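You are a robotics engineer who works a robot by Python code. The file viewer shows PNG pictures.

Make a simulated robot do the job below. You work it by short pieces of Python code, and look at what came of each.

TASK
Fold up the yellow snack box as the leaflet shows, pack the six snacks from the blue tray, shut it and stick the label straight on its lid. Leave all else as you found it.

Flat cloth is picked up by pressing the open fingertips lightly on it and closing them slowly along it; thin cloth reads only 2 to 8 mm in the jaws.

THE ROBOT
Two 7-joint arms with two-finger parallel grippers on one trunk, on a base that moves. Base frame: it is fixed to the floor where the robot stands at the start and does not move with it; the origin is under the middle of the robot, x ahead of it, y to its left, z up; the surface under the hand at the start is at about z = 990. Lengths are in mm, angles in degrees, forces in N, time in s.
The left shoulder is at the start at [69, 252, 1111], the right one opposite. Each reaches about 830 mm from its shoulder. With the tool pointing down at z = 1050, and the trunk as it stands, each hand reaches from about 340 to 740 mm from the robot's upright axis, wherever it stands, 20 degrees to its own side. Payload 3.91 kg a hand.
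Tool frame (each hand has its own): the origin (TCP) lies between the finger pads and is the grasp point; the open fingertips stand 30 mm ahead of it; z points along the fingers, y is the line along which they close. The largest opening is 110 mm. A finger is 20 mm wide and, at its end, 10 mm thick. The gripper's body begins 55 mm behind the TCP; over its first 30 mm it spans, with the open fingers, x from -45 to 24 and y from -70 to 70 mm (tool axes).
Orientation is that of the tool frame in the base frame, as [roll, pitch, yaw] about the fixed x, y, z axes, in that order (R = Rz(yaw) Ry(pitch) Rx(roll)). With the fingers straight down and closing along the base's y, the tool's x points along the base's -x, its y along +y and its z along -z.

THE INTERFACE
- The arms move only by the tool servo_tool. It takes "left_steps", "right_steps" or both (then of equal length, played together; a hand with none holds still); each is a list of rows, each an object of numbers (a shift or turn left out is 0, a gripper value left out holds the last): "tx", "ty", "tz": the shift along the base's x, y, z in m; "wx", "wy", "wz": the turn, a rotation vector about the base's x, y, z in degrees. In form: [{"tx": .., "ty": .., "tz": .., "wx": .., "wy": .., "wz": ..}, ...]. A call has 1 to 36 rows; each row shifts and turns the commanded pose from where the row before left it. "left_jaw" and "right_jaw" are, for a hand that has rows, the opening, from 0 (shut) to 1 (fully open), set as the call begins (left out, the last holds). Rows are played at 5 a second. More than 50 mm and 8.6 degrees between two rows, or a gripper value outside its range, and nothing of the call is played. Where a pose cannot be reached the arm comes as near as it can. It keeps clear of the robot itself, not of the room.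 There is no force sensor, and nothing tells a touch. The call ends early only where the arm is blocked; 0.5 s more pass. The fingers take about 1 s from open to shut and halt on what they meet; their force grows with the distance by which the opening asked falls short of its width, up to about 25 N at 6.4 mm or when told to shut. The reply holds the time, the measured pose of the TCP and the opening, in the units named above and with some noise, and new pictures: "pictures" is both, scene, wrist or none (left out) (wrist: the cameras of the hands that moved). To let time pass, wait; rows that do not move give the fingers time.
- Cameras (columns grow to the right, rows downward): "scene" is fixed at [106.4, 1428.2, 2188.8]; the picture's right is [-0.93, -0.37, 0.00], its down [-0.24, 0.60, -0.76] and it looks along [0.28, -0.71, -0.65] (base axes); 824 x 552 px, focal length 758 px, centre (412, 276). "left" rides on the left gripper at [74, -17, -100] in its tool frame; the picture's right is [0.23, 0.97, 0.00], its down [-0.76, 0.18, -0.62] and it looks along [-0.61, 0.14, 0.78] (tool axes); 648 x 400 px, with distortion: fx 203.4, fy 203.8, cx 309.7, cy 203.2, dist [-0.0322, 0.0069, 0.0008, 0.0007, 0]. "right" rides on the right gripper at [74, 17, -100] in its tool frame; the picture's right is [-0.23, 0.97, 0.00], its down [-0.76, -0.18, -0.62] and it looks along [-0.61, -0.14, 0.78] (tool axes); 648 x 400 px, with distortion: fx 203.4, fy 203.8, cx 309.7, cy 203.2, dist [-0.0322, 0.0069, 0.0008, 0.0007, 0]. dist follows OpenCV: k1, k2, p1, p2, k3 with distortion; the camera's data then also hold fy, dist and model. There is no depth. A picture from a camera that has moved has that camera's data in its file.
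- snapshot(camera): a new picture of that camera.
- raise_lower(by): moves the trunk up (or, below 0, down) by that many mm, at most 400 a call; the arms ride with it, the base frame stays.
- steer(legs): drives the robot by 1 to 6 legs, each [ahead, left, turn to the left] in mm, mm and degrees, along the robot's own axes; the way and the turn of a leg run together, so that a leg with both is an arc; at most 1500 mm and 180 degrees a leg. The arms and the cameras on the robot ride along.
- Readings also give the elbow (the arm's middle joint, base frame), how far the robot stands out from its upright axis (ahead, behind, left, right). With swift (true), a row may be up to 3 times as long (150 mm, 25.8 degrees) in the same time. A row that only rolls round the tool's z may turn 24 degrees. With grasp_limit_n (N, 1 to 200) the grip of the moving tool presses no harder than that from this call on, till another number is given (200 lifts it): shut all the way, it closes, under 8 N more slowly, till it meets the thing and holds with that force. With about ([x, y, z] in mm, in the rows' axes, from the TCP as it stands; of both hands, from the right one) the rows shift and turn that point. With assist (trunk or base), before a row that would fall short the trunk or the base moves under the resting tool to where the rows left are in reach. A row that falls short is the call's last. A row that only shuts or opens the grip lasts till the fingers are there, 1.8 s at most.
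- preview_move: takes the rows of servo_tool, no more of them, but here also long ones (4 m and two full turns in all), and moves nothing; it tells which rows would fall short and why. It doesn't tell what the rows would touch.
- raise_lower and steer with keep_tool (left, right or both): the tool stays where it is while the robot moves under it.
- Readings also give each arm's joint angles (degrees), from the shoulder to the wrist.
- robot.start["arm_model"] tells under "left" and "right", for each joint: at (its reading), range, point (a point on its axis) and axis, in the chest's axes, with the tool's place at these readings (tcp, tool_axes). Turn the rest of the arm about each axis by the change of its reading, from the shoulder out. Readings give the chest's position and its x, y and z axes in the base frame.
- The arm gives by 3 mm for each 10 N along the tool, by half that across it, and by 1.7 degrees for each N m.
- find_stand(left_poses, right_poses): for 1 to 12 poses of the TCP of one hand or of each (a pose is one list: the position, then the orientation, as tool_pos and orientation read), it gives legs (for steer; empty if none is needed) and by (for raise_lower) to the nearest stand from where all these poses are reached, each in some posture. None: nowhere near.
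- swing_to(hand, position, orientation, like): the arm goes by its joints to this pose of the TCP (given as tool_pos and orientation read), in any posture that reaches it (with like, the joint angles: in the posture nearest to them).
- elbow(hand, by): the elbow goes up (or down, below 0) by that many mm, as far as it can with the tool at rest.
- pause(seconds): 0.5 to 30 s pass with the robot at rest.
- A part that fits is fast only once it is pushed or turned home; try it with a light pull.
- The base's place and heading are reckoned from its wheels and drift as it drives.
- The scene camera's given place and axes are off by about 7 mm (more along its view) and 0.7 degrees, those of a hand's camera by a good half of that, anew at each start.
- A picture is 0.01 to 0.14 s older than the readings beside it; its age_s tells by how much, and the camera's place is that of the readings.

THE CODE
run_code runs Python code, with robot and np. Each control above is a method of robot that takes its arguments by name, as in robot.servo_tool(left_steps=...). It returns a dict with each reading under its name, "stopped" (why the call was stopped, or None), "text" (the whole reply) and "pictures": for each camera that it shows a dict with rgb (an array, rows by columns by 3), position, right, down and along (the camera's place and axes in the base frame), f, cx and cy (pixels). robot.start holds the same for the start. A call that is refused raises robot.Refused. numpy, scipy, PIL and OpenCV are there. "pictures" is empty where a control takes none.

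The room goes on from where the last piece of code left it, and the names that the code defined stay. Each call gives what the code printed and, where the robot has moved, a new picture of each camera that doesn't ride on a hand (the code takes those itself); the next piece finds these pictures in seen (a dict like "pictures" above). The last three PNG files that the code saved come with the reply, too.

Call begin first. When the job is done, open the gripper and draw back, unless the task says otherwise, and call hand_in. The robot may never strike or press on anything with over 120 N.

Request:
begin()

```text
The code runs in /workdir/runs/start0.
clock: 0.0
left_tool_pos: [410.3, 445.2, 1171.6]
left_orientation: [179.9, 0.0, 180.0]
left_width: 110.0
left_joint angles: [17.6, 118.4, 32.9, 98.2, 121.2, -103.5, 23.1]
left_elbow: [126.4, 534.7, 1275.1]
right_tool_pos: [431.0, 20.1, 1228.6]
right_orientation: [179.9, -0.1, -180.0]
right_width: 109.9
right_joint angles: [147.9, 3.9, -72.5, 73.8, -65.2, 114.6, -100.0]
right_elbow: [354.7, -244.8, 1281.9]
trunk travel left (down, up): [-375.0, 139.0]
robot x, y, heading: [-0.6, -3.0, -0.1]
stands out: [477.0, 300.0, 613.0, 318.0]
chest position: [52.1, -0.1, 1120.2]
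chest axes: [[0.8749, 0.0, -0.4843], [0.0, 1.0, 0.0], [0.4843, 0.0, 0.8749]]
at 0 s; pictures: scene
```

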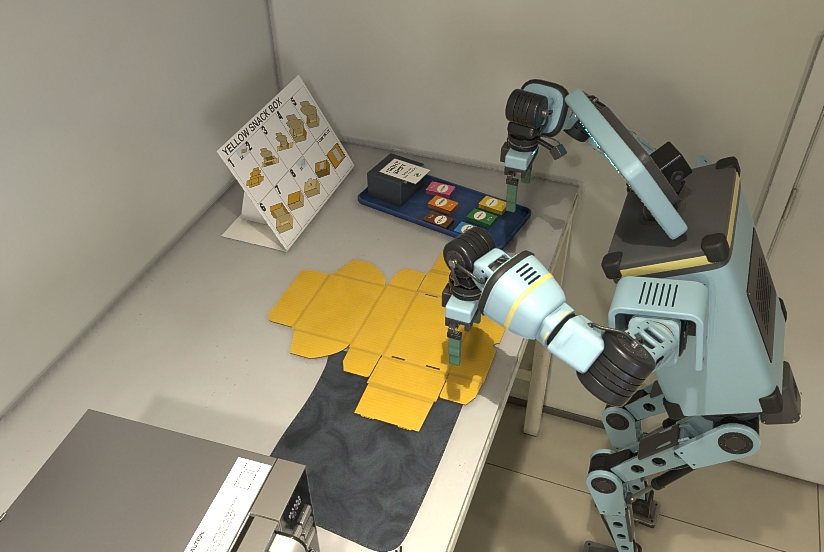

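```python
from PIL import Image
import cv2, json
print(robot.start.keys())
print(robot.start['arm_model'])
def save(p,name,scale=1,crop=None):
    im=Image.fromarray(np.asarray(p['rgb']).astype(np.uint8))
    if crop: im=im.crop(crop)
    if scale!=1: im=im.resize((int(im.width*scale),int(im.height*scale)),Image.LANCZOS)
    im.save(name)
r=robot.snapshot(camera='left'); print(r['text']); pl=r['pictures']['left']
print({k:v for k,v in pl.items() if k!='rgb'})
r=robot.snapshot(camera='right'); pr=r['pictures']['right']
save(pl,'l.png',2); save(pr,'r.png',2)
ps=robot.start['pictures']['scene']
print({k:v for k,v in ps.items() if k!='rgb'})
save(ps,'s.png',3.5,(200,60,560,450))
```

```text
dict_keys(['stopped', 'text', 'clock', 'left_tool_pos', 'left_orientation', 'left_width', 'left_joint angles', 'left_elbow', 'right_tool_pos', 'right_orientation', 'right_width', 'right_joint angles', 'right_elbow', 'trunk travel left (down, up)', 'robot x, y, heading', 'stands out', 'chest position', 'chest axes', 'pictures', 'arm_model'])
{'left': {'at': [17.56, 118.38, 32.91, 98.18, 121.23, -103.47, 23.08], 'range': [[-66.0, 170.0], [-23.0, 147.0], [-147.0, 147.0], [2.0, 144.0], [-164.0, 164.0], [-115.0, 115.0], [-172.0, 172.0]], 'point': [[20.0, 182.0, 0.0], [20.0, 252.0, 0.0], [5.7, 339.8, 45.2], [-8.0, 537.0, 172.1], [56.4, 524.6, 251.2], [196.3, 445.1, 384.4], [222.9, 445.1, 336.3]], 'axis': [[0.0, -1.0, 0.0], [0.9534, 0.0, 0.3017], [0.1434, -0.8798, -0.4532], [0.7409, 0.399, -0.5403], [-0.6699, 0.3809, -0.6373], [-0.3426, -0.9201, -0.1898], [-0.4845, -0.0001, 0.8748]], 'slides': [False, False, False, False, False, False, False], 'tcp': [288.4, 445.1, 218.2], 'tool_axes': [[-0.8748, -0.0004, -0.4845], [-0.0004, 1.0, -0.0001], [0.4845, 0.0001, -0.8748]]}, 'right': {'at': [147.87, 3.86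, -72.51, 73.85, -65.24, 114.61, -99.99], 'range': [[-66.0, 170.0], [-23.0, 147.0], [-147.0, 147.0], [2.0, 144.0], [-164.0, 164.0], [-115.0, 115.0], [-172.0, 172.0]], 'point': [[20.0, -182.0, 0.0], [20.0, -252.0, 0.0], [73.0, -258.7, 84.4], [190.0, -245.8, 287.6], [200.8, -167.7, 353.5], [187.4, 19.3, 445.6], [214.1, 19.3, 397.5]], 'axis': [[0.0, -1.0, 0.0], [0.8469, 0.0, -0.5318], [0.5306, -0.0673, 0.845], [-0.8185, -0.2999, 0.4901], [-0.0641, 0.8953, 0.4408], [-0.8612, 0.1735, -0.4777], [0.485, 0.0001, -0.8745]], 'slides': [False, False, False, False, False, False, False], 'tcp': [279.6, 19.3, 279.4], 'tool_axes': [[-0.8745, 0.0, -0.485], [-0.0001, 1.0, 0.0], [0.485, 0.0001, -0.8745]]}}
taken
{'position': array([ 335.4,  427.9, 1272.7]), 'right': array([-2.274e-01,  9.738e-01,  3.000e-04]), 'down': array([0.7614, 0.1777, 0.6235]), 'along': array([ 0.6071,  0.142 , -0.7818]), 'f': 203.4, 'cx': 309.7, 'cy': 203.2, 'fy': 203.8, 'dist': array([-0.0322,  0.0069,  0.0008,  0.0007,  0.    ]), 'model': 'radial', 'age_s': 0.032}
{'position': array([ 106.4, 1428.2, 2188.8]), 'right': array([-0.9289, -0.3704,  0.    ]), 'down': array([-0.239 ,  0.5995, -0.7639]), 'along': array([ 0.2829, -0.7095, -0.6454]), 'f': 758.3, 'cx': 412.0, 'cy': 276.0, 'age_s': 0.036}
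at 0 s; pictures: l.png, r.png, s.png
```

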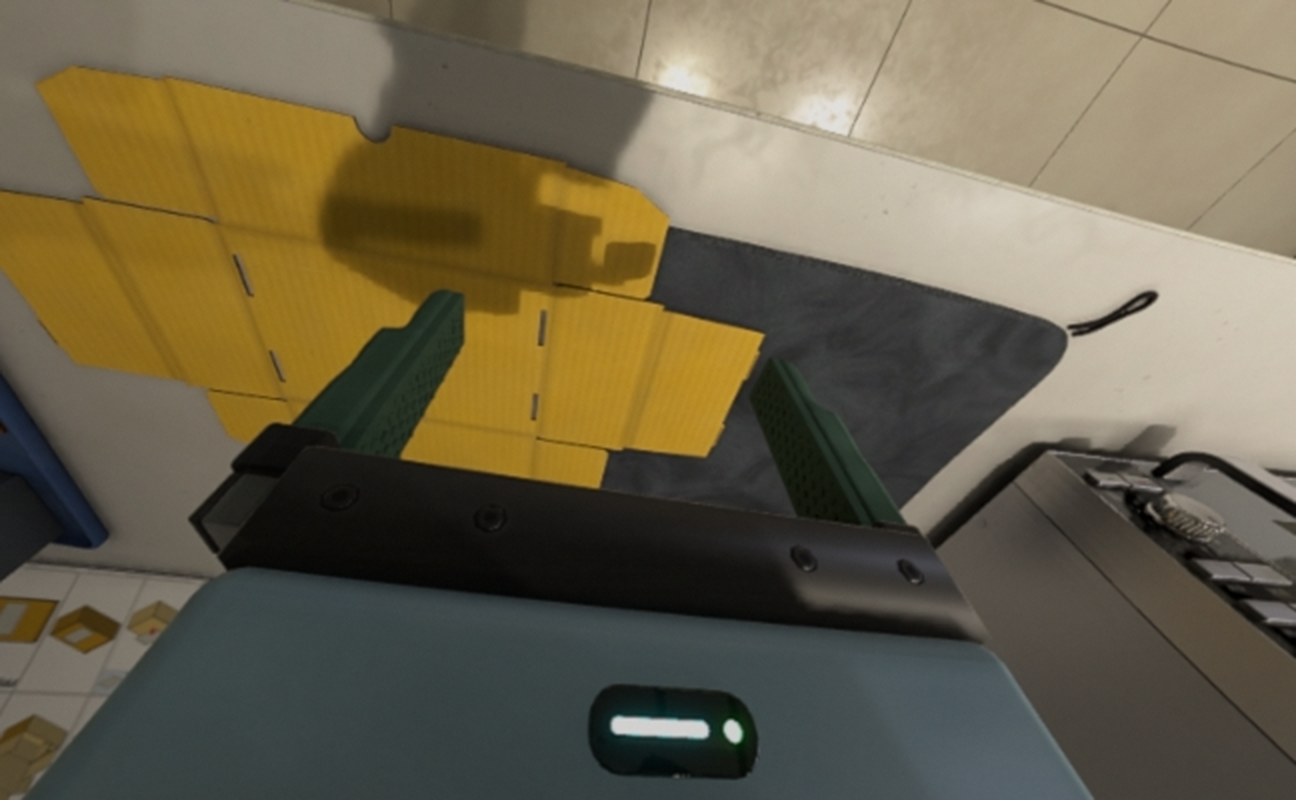

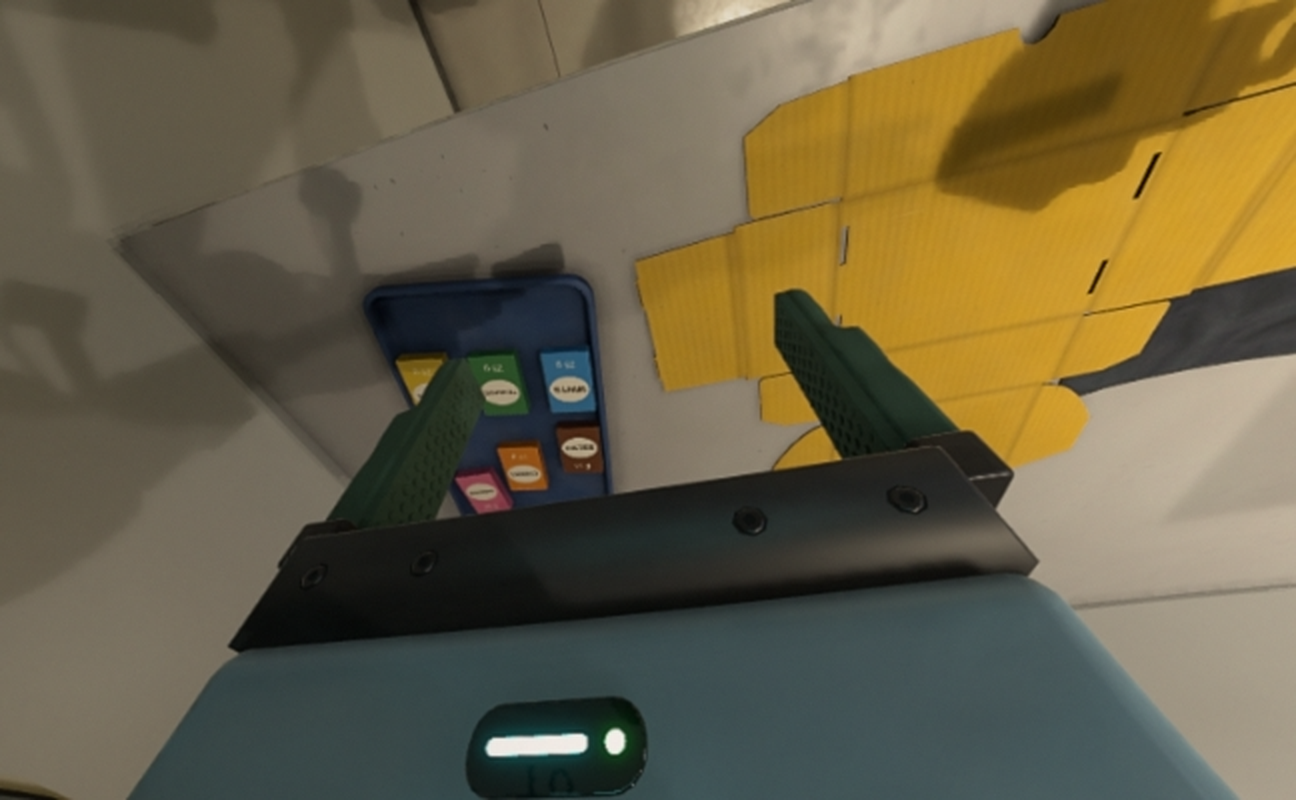

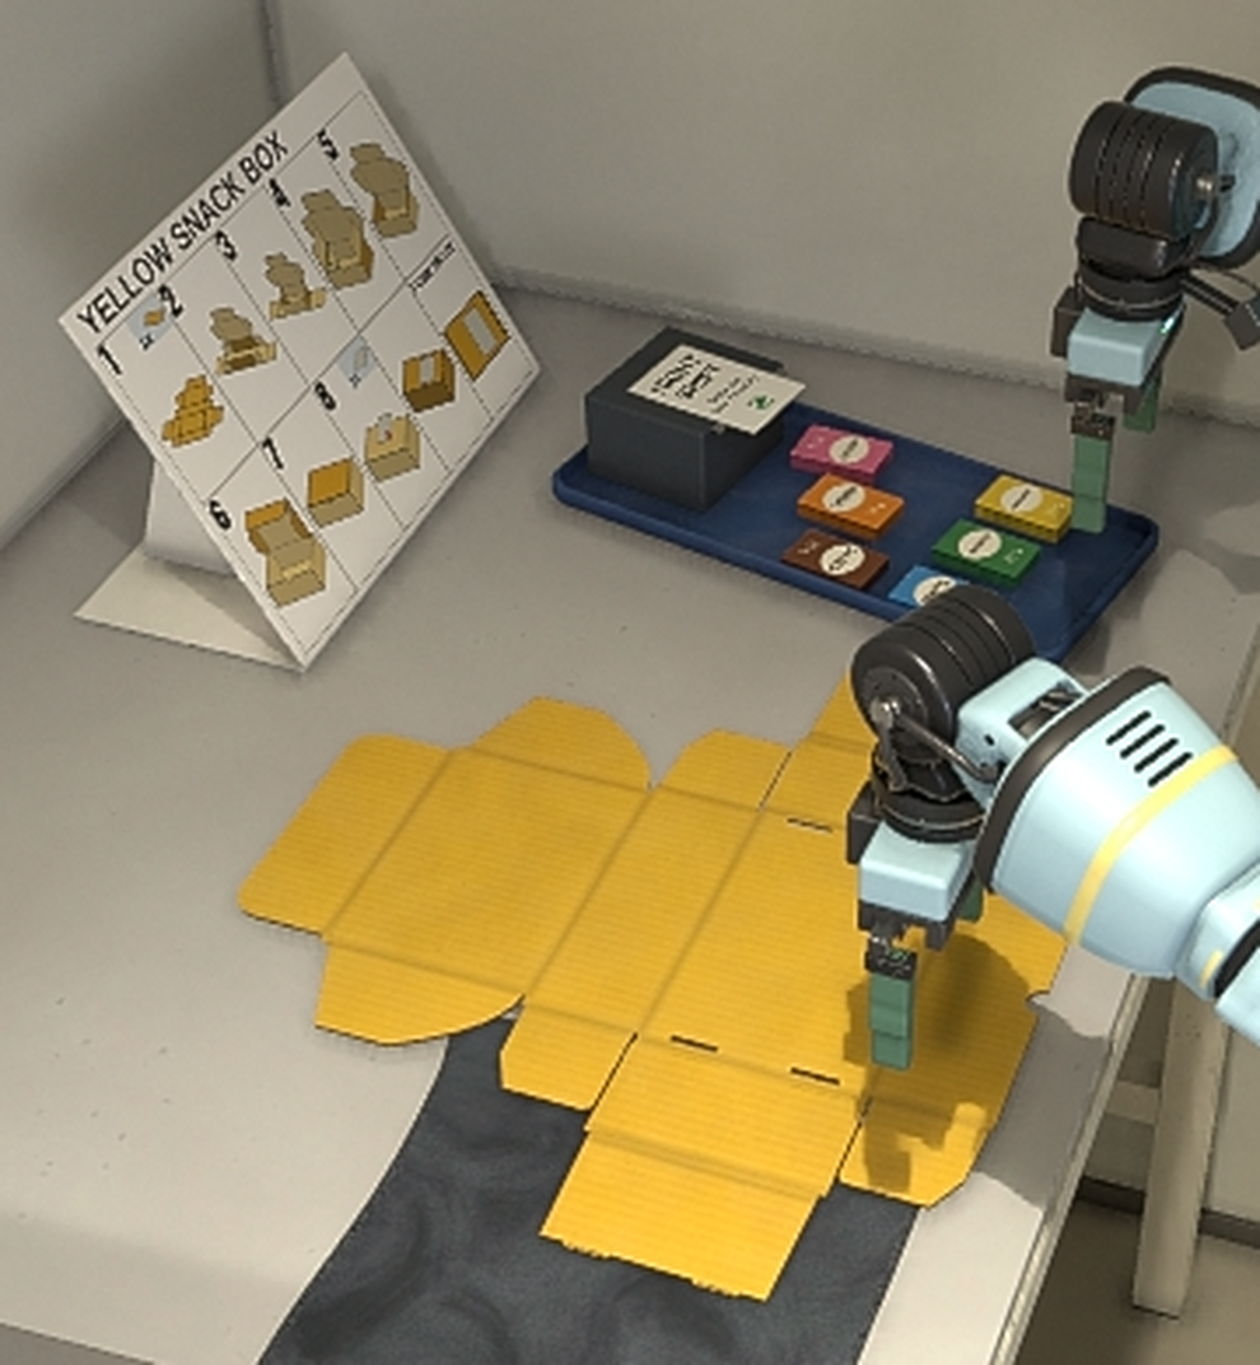

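```python
from scipy.spatial.transform import Rotation as Rot, Slerp
import time
np.set_printoptions(precision=1,suppress=True,linewidth=150)
def ray(p,u,v):
    if 'dist' in p and p['dist'] is not None:
        K=np.array([[p['f'],0,p['cx']],[0,p.get('fy',p['f']),p['cy']],[0,0,1.]])
        xy=cv2.undistortPointsIter(np.array([[[u,v]]],float),K,np.array(p['dist'],float),None,None,(3,50,1e-9))[0,0]
    else: xy=[(u-p['cx'])/p['f'],(v-p['cy'])/p['f']]
    d=np.array(p['along'])+xy[0]*np.array(p['right'])+xy[1]*np.array(p['down'])
    return np.array(p['position'],float),d/np.linalg.norm(d)
def onz(p,u,v,z=990):
    o,d=ray(p,u,v); return o+d*(z-o[2])/d[2]
def proj(p,X):
    X=np.atleast_2d(np.array(X,float))-np.array(p['position'])
    c=np.stack([X@p['right'],X@p['down'],X@p['along']],1)
    x=c[:,0]/c[:,2]; y=c[:,1]/c[:,2]
    if 'dist' in p and p['dist'] is not None:
        k1,k2,p1,p2,k3=p['dist']; r2=x*x+y*y; f=1+k1*r2+k2*r2*r2
        x,y=x*f+2*p1*x*y+p2*(r2+2*x*x), y*f+p1*(r2+2*y*y)+2*p2*x*y
    return np.stack([x*p['f']+p['cx'],y*p.get('fy',p['f'])+p['cy']],1)
def tri(*obs):
    A=np.zeros((3,3));b=np.zeros(3); rs=[]
    for p,u,v in obs:
        o,d=ray(p,u,v);M=np.eye(3)-np.outer(d,d);A+=M;b+=M@o; rs.append((o,M))
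    X=np.linalg.solve(A,b)
    return X,[float(np.linalg.norm(M@(X-o))) for o,M in rs]
def ortho(p,xr,yr,z=990,s=2.0,grid=50,name=None):
    # top view: x up, y left
    xs=np.arange(xr[1],xr[0],-1/s); ys=np.arange(yr[1],yr[0],-1/s)
    Y,X=np.meshgrid(ys,xs)
    P=np.stack([X.ravel(),Y.ravel(),np.full(X.size,z)],1)
    uv=proj(p,P).astype(np.float32)
    behind=((P-p['position'])@p['along'])<1
    uv[behind]=-1
    im=cv2.remap(np.asarray(p['rgb']).astype(np.uint8),uv[:,0].reshape(X.shape),uv[:,1].reshape(X.shape),cv2.INTER_CUBIC)
    if grid:
        ov=im.copy()
        for x in range(int(np.ceil(xr[0]/grid))*grid,int(xr[1]),grid):
            r=int(round((xr[1]-x)*s)); cv2.line(ov,(0,r),(im.shape[1],r),(0,255,255),1)
        for y in range(int(np.ceil(yr[0]/grid))*grid,int(yr[1]),grid):
            c=int(round((yr[1]-y)*s)); cv2.line(ov,(c,0),(c,im.shape[0]),(0,255,255),1)
        im=cv2.addWeighted(ov,0.35,im,0.65,0)
        for x in range(int(np.ceil(xr[0]/grid))*grid,int(xr[1]),grid):
            r=int(round((xr[1]-x)*s)); cv2.putText(im,str(x),(2,r-2),0,0.45,(255,0,0),1)
        for y in range(int(np.ceil(yr[0]/grid))*grid,int(yr[1]),grid):
            c=int(round((yr[1]-y)*s)); cv2.putText(im,str(y),(c+2,12),0,0.45,(255,0,0),1)
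    if name: Image.fromarray(im).save(name)
    return im
ortho(ps,(250,1100),(-450,850),s=1.1,name='o1.png')
ortho(pl,(250,850),(-100,750),s=1.5,name='o2.png')
ortho(pr,(250,850),(-350,600),s=1.5,name='o3.png')
print(onz(ps,287,250),onz(ps,355,166))
```

```text
[966.4 133.  990. ] [ 975.1 -295.4  990. ]
at 0 s; pictures: o1.png, o2.png, o3.png
```

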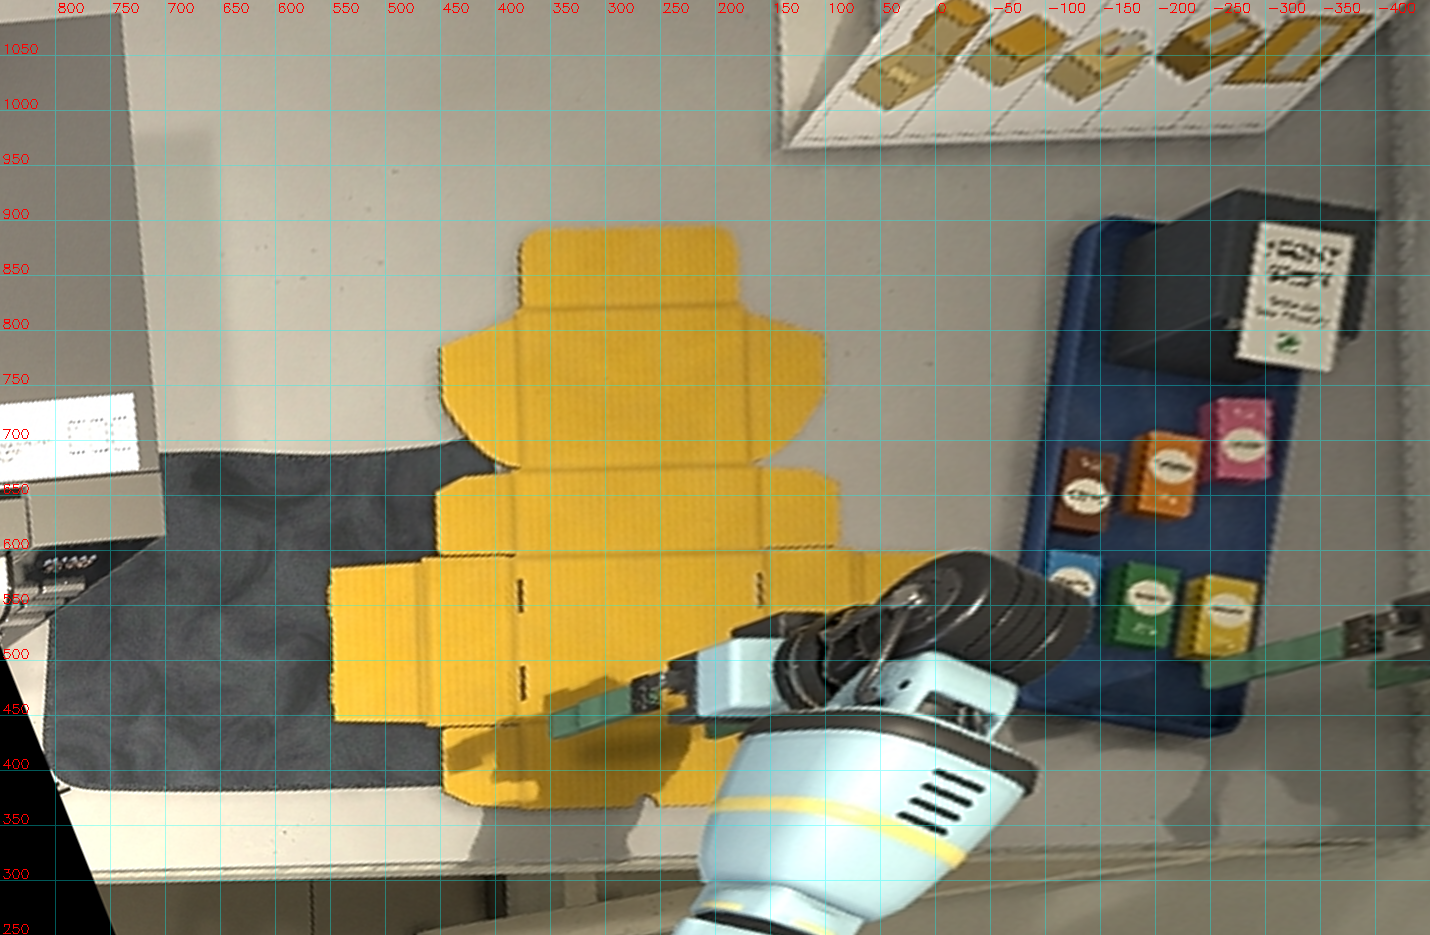

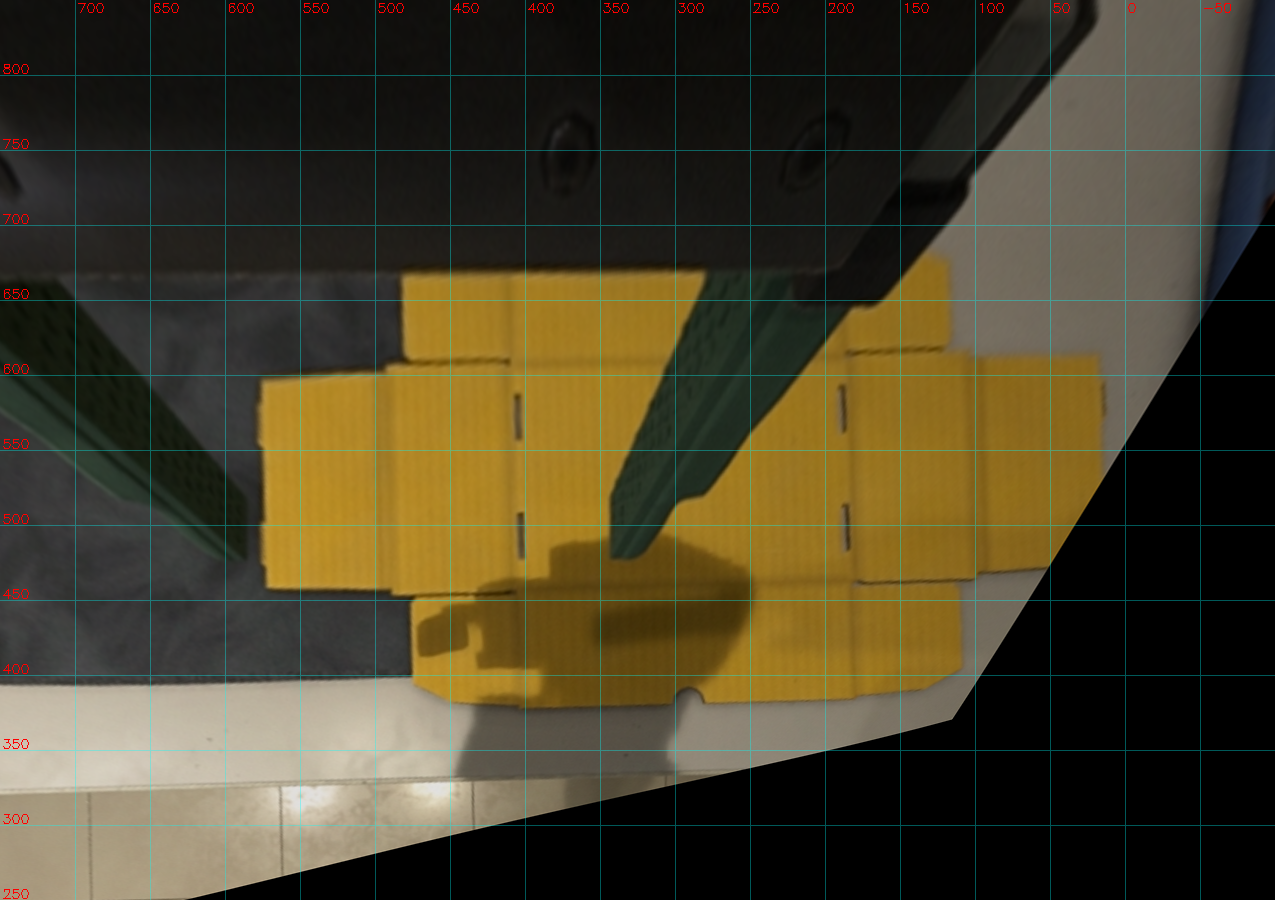

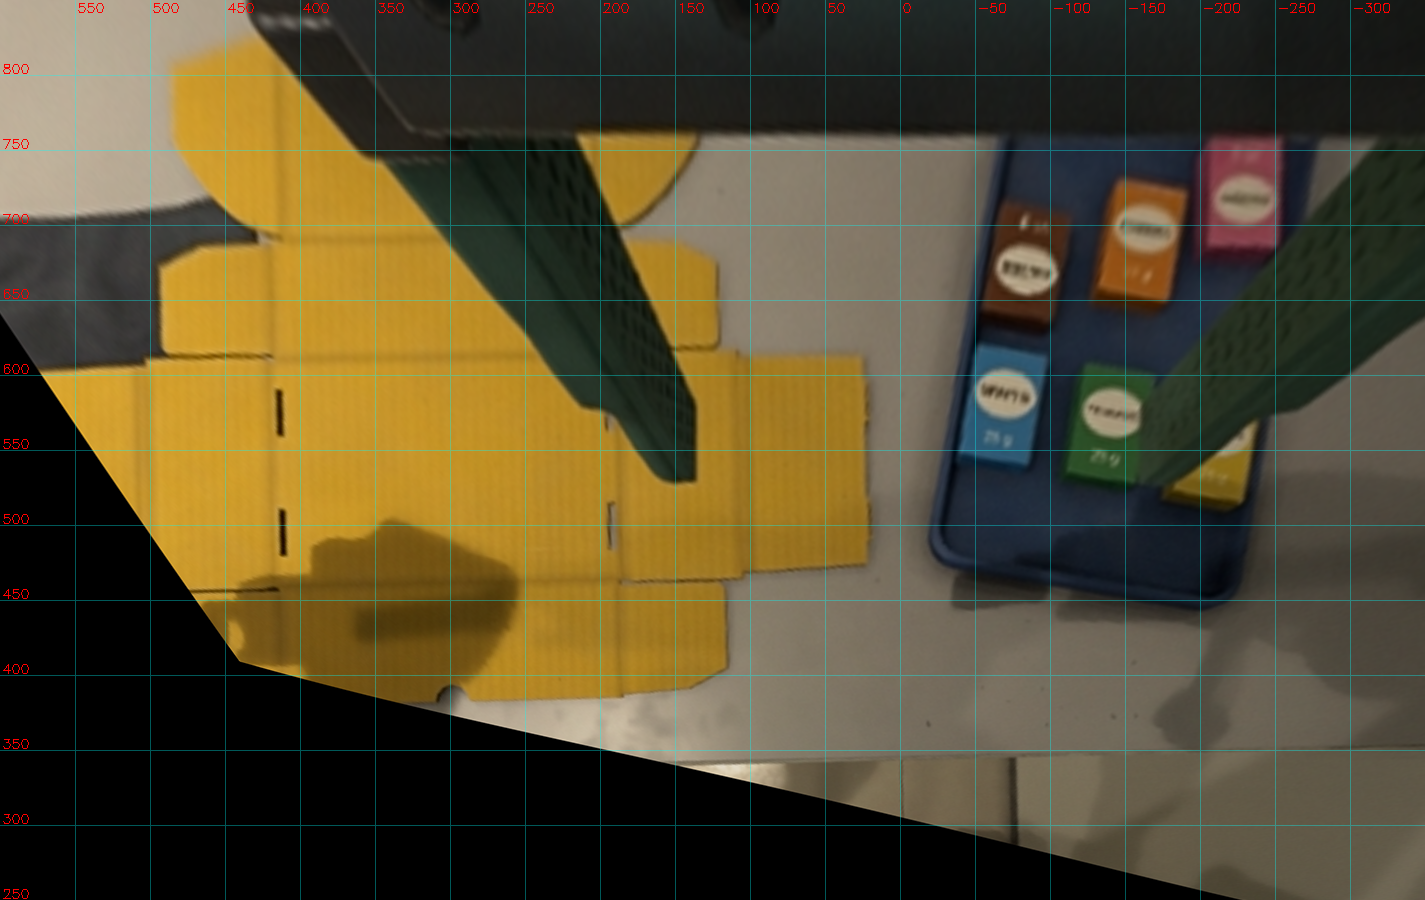

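```python
S={'r':robot.start}
def upd(r):
    if 'left_tool_pos' in r: S['r']=r
    return r
def pose(h):
    r=S['r']; return np.array(r[h+'_tool_pos'],float),Rot.from_euler('xyz',r[h+'_orientation'],degrees=True)
def RZ(a): return Rot.from_euler('z',a,degrees=True)
def RY(a): return Rot.from_euler('y',a,degrees=True)
def RX(a): return Rot.from_euler('x',a,degrees=True)
D0=Rot.from_euler('xyz',[180,0,180],degrees=True)
def mkrows(p0,R0,wps,step=30,ang=7):
    rows=[]
    for p1,R1 in wps:
        p1=np.array(p1,float); dv=(R1*R0.inv()).as_rotvec(degrees=True); dp=p1-p0
        n=max(1,int(np.ceil(np.linalg.norm(dp)/step-1e-6)),int(np.ceil(np.linalg.norm(dv)/ang-1e-6)))
        for i in range(n):
            rows.append(dict(tx=dp[0]/n/1000,ty=dp[1]/n/1000,tz=dp[2]/n/1000,wx=dv[0]/n,wy=dv[1]/n,wz=dv[2]/n))
        p0,R0=p1,R1
    return [{k:float(v) for k,v in r.items()} for r in rows]
def st():
    r=S['r']
    for h in('left','right'): print(h,r[h+'_tool_pos'],r[h+'_orientation'],'w',r[h+'_width'],'J',r[h+'_joint angles'],'E',r[h+'_elbow'])
    print('chest',r['chest position'],'base',r['robot x, y, heading'],'t',r['clock'])
def play(L=None,R=None,lj=None,rj=None,**kw):
    n=max(len(L or []),len(R or []))
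    if L is not None: L=L+[{'tx':0}]*(n-len(L))
    if R is not None: R=R+[{'tx':0}]*(n-len(R))
    for i in range(0,n,36):
        a=dict(kw)
        if L is not None:
            a['left_steps']=L[i:i+36]
            if lj is not None: a['left_jaw']=lj
        if R is not None:
            a['right_steps']=R[i:i+36]
            if rj is not None: a['right_jaw']=rj
        r=upd(robot.servo_tool(**a))
        if r['stopped']:
            print('STOPPED',r['stopped']); return False
    return True
def path(h,wps,step=30,ang=7,jaw=None,**kw):
    p0,R0=pose(h)
    rows=mkrows(p0,R0,wps,step,ang)
    ok=play(L=rows,lj=jaw,**kw) if h=='left' else play(R=rows,rj=jaw,**kw)
    p,R=pose(h)
    print(h,'at',p,'err',p-np.array(wps[-1][0]),'rot err',(R*wps[-1][1].inv()).as_rotvec(degrees=True),'w',S['r'][h+'_width'])
    return ok
def mv(h,p,R=None,**kw):
    return path(h,[(p,R if R is not None else pose(h)[1])],**kw)
def prev(h,wps):
    p0,R0=pose(h); rows=mkrows(p0,R0,wps,80,15)
    r=robot.preview_move(**{h+'_steps':rows}); print(r['text']); return r
def snap(c): return robot.snapshot(camera=c)['pictures'][c]
def show(p,name,scale=2,crop=None,rot=True):
    im=Image.fromarray(np.asarray(p['rgb']).astype(np.uint8))
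    if crop: im=im.crop(crop)
    im=im.resize((int(im.width*scale),int(im.height*scale)),Image.LANCZOS)
    if rot: im=im.rotate(180)
    im.save(name)
prev('right',[([760,-60,1260],RY(-60)*D0)])
prev('right',[([820,-60,1230],RY(-60)*D0)])
```

```text
every row is in reach
right hand would fall short: row 5 (row 5: the arm would meet the robot's body; short by 26.0 mm and 4.0 degrees; no clear posture reaches the last pose from here; it does with the base 100.0 mm ahead and 0.0 to the left; with assist the robot looks for a place from which the rows are in reach)
at 0 s; pictures: scene
```

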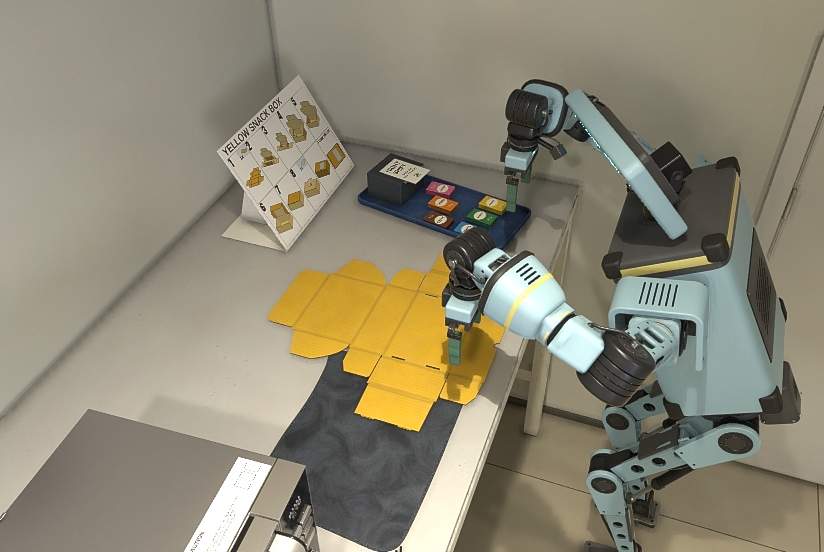

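```python
mv('right',[780,-60,1260],RY(-60)*D0); st()
pA=snap('right'); show(pA,'a.png',2.2)
```

```text
right at [ 780.8  -63.6 1260. ] err [ 0.8 -3.6  0. ] rot err [-0.3 -0.1 -0. ] w 109.9
left [410.4, 445.2, 1171.6] [179.9, 0.0, 180.0] w 110.0 J [17.5, 118.4, 32.9, 98.2, 121.2, -103.4, 23.1] E [126.4, 534.7, 1275.1]
right [780.8, -63.6, 1260.0] [-179.4, 60.1, -179.5] w 109.9 J [144.4, -0.6, -94.7, 35.3, -108.9, 60.2, -137.7] E [369.7, -216.9, 1250.4]
chest [52.1, -0.1, 1120.4] base [-0.6, -3.0, -0.1] t 2.9
at 3 s; pictures: scene, a.png
```

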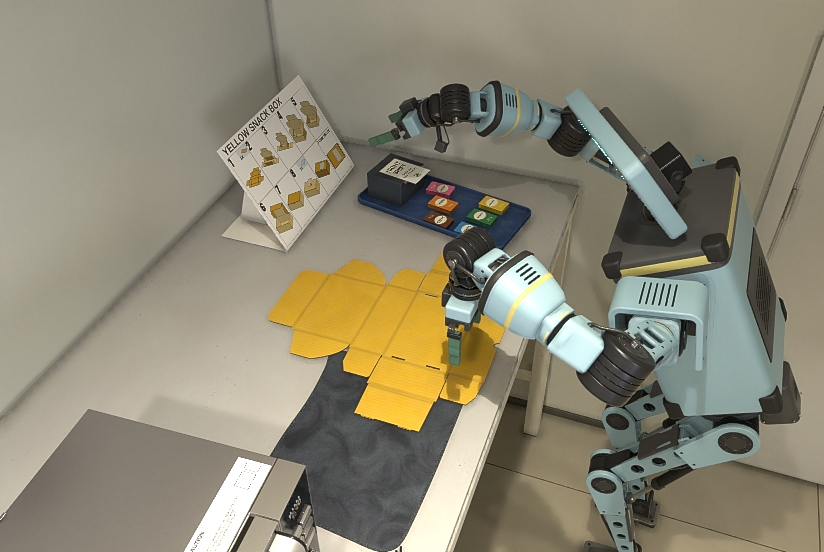

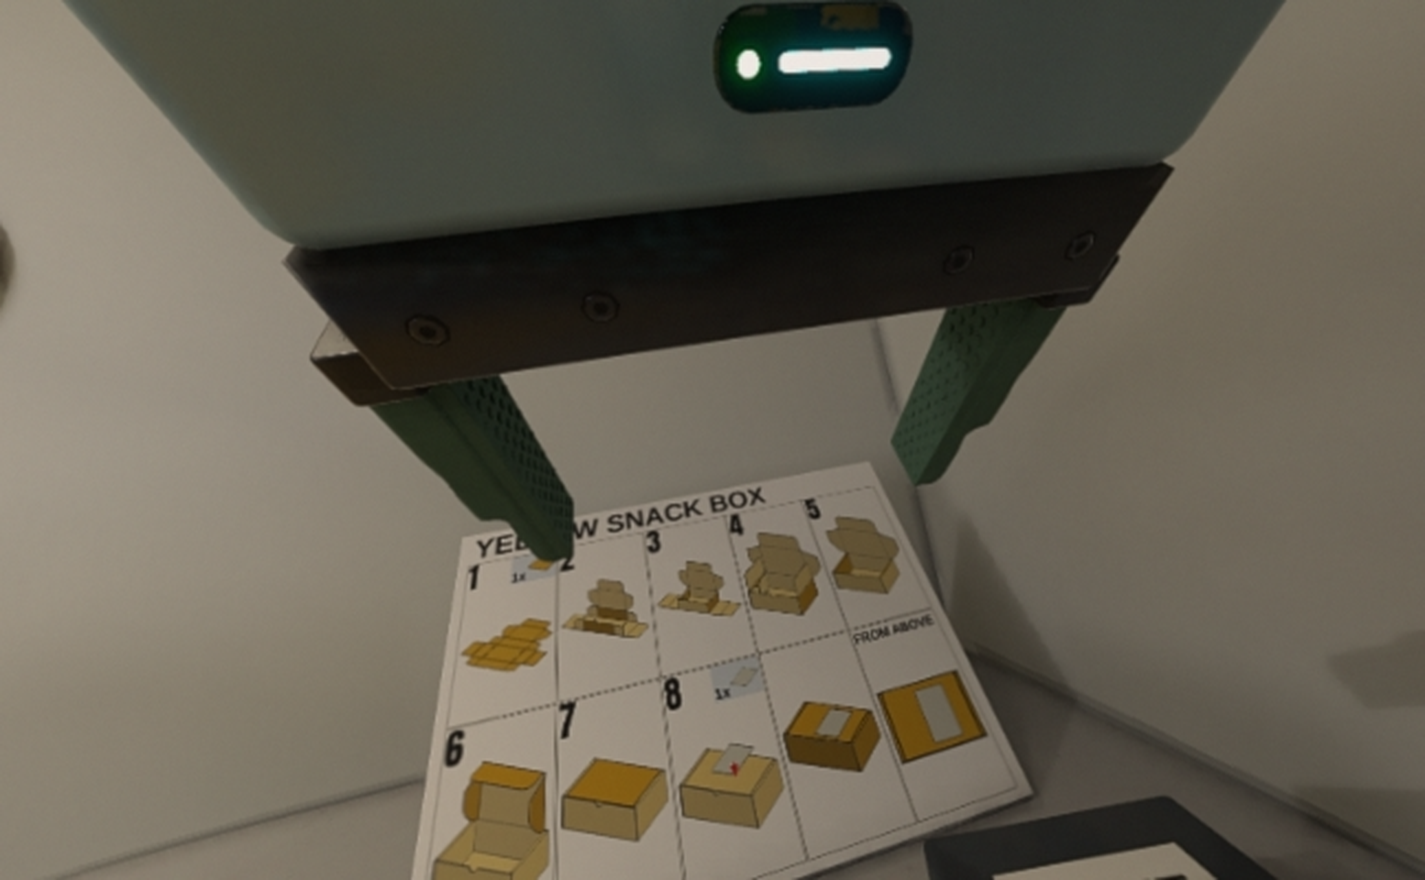

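```python
for t in ([880,-60,1220],[930,-60,1220]):
    p=np.array(t); R=RY(-50)*D0
    r=robot.find_stand(right_poses=[list(map(float,t))+list(map(float,R.as_euler('xyz',degrees=True)))]); print(r['text'])
show(pA,'a.png',5,(170,0,460,200))
```

```text
legs: [[225.0, 75.0, 0.0]]
by: 100.0
legs: [[225.0, 0.0, 0.0], [0.0, 0.0, 15.0]]
by: 100.0
at 3 s; pictures: scene, a.png
```

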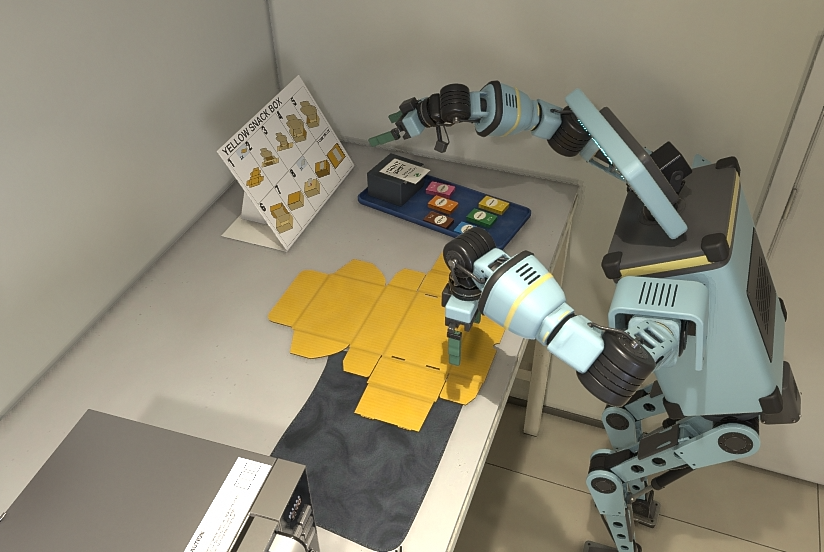

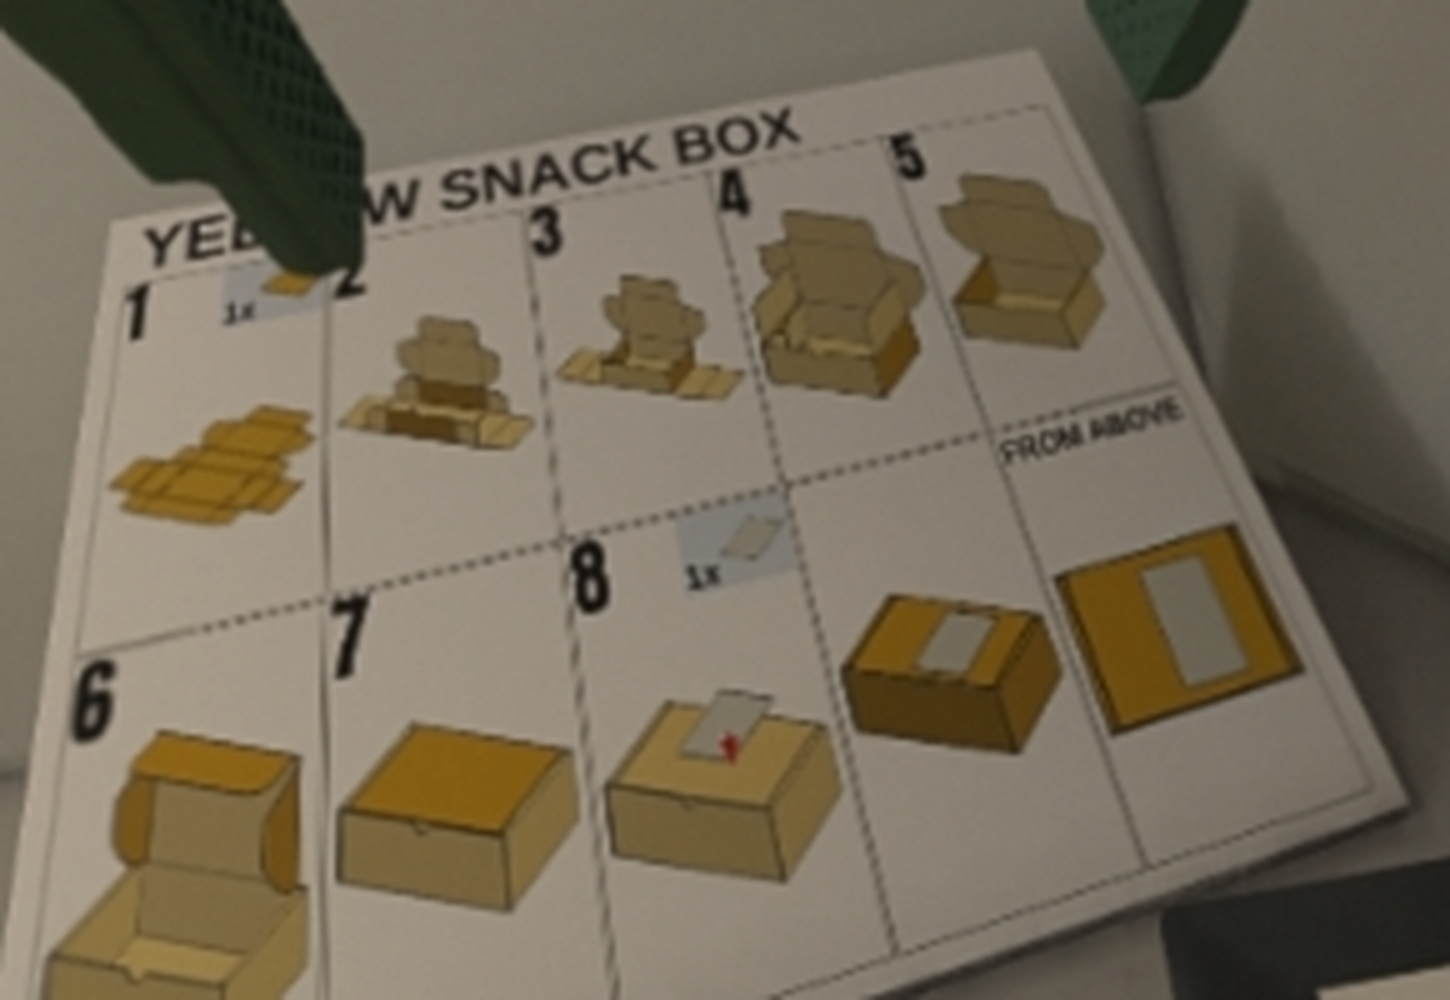

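```python
r=upd(robot.steer(legs=[[120,0,0]])); print(r['text'])
mv('right',[895,-110,1205],RY(-52)*D0); st()
pA=snap('right'); show(pA,'a.png',2.2)
```

```text
clock: 4.7
left_tool_pos: [525.2, 445.4, 1171.4]
left_orientation: [179.9, 0.0, -179.9]
left_width: 110.0
left_joint angles: [17.5, 118.4, 32.9, 98.2, 121.2, -103.5, 23.1]
left_elbow: [242.6, 537.2, 1276.0]
right_tool_pos: [896.2, -61.1, 1261.6]
right_orientation: [-179.5, 60.2, -179.6]
right_width: 109.9
right_joint angles: [144.5, -0.5, -94.7, 35.7, -109.0, 60.2, -137.4]
right_elbow: [486.1, -218.8, 1252.1]
trunk travel left (down, up): [-375.0, 139.0]
robot x, y, heading: [120.0, 3.1, -0.2]
stands out: [811.0, 300.0, 613.0, 307.0]
chest position: [167.3, -0.8, 1121.0]
chest axes: [[0.8753, 0.0014, -0.4836], [-0.0016, 1.0, 0.0], [0.4836, 0.0008, 0.8753]]
right at [ 897.  -111.1 1203.5] err [ 2.  -1.1 -1.5] rot err [-0.1 -0.1  0. ] w 109.9
left [527.1, 445.2, 1172.4] [179.9, 0.0, -179.9] w 110.0 J [17.5, 118.4, 32.9, 98.2, 121.2, -103.4, 23.1] E [242.6, 537.2, 1276.0]
right [897.0, -111.1, 1203.5] [-179.9, 52.1, -179.9] w 109.9 J [141.3, 8.2, -94.7, 44.8, -106.2, 63.5, -138.3] E [496.9, -266.8, 1235.3]
chest [168.2, 0.7, 1120.1] base [120.3, 3.1, -0.2] t 5.8
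at 6 s; pictures: scene, a.png
```

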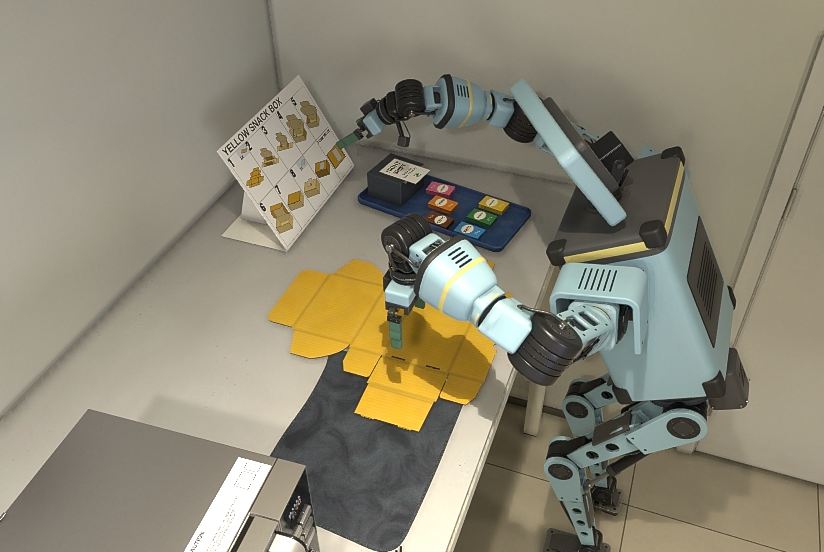

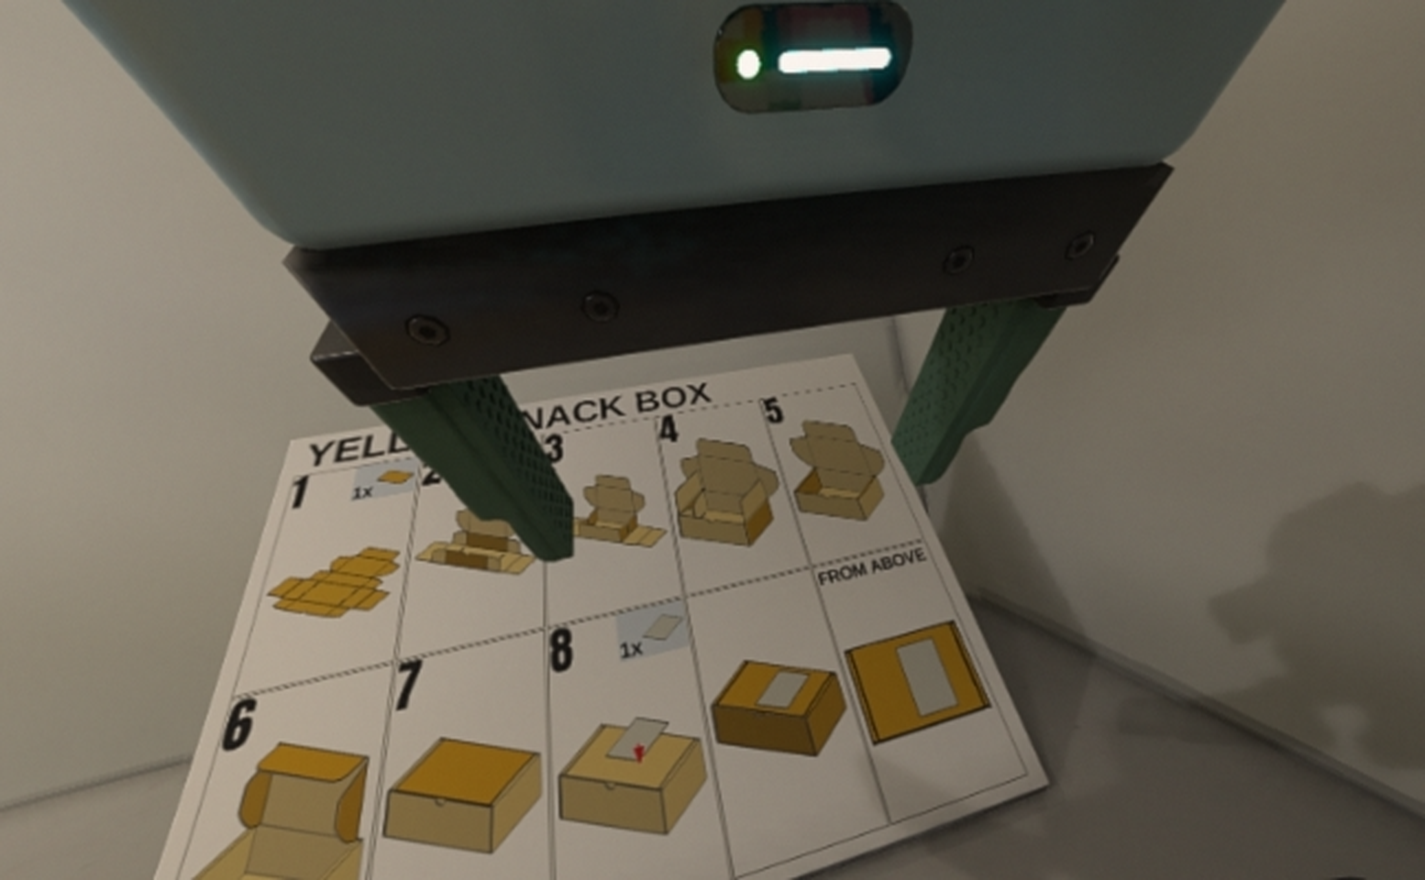

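```python
src=np.float32([[845,651],[955,621],[990,708],[874,745]])
im=np.array(Image.open('a.png'))
H=cv2.getPerspectiveTransform(src,np.float32([[50,50],[50+920,50],[50+920,50+620],[50,50+620]]))
Image.fromarray(cv2.warpPerspective(im,H,(1020,720),flags=cv2.INTER_CUBIC)).save('lab.png')
show(pA,'a.png',4.5,(160,0,560,250))
mv('right',[810,-150,1220],RY(-15)*D0); st()
pB=snap('right'); show(pB,'b.png',2.2)
```

```text
right at [ 822.7 -145.3 1216.4] err [12.7  4.7 -3.6] rot err [ 0.  -6.2  0.2] w 109.9
left [527.2, 444.8, 1172.5] [179.9, 0.0, -179.9] w 110.0 J [17.6, 118.4, 32.9, 98.1, 121.3, -103.5, 23.1] E [242.6, 537.2, 1276.0]
right [822.7, -145.3, 1216.4] [180.0, 21.2, -179.8] w 109.9 J [145.6, -3.4, -89.8, 12.9, -88.7, 95.3, -163.8] E [483.5, -201.5, 1257.9]
chest [168.3, 0.4, 1119.7] base [120.2, 3.1, -0.2] t 7.3
at 7 s; pictures: scene, lab.png, a.png, b.png
```

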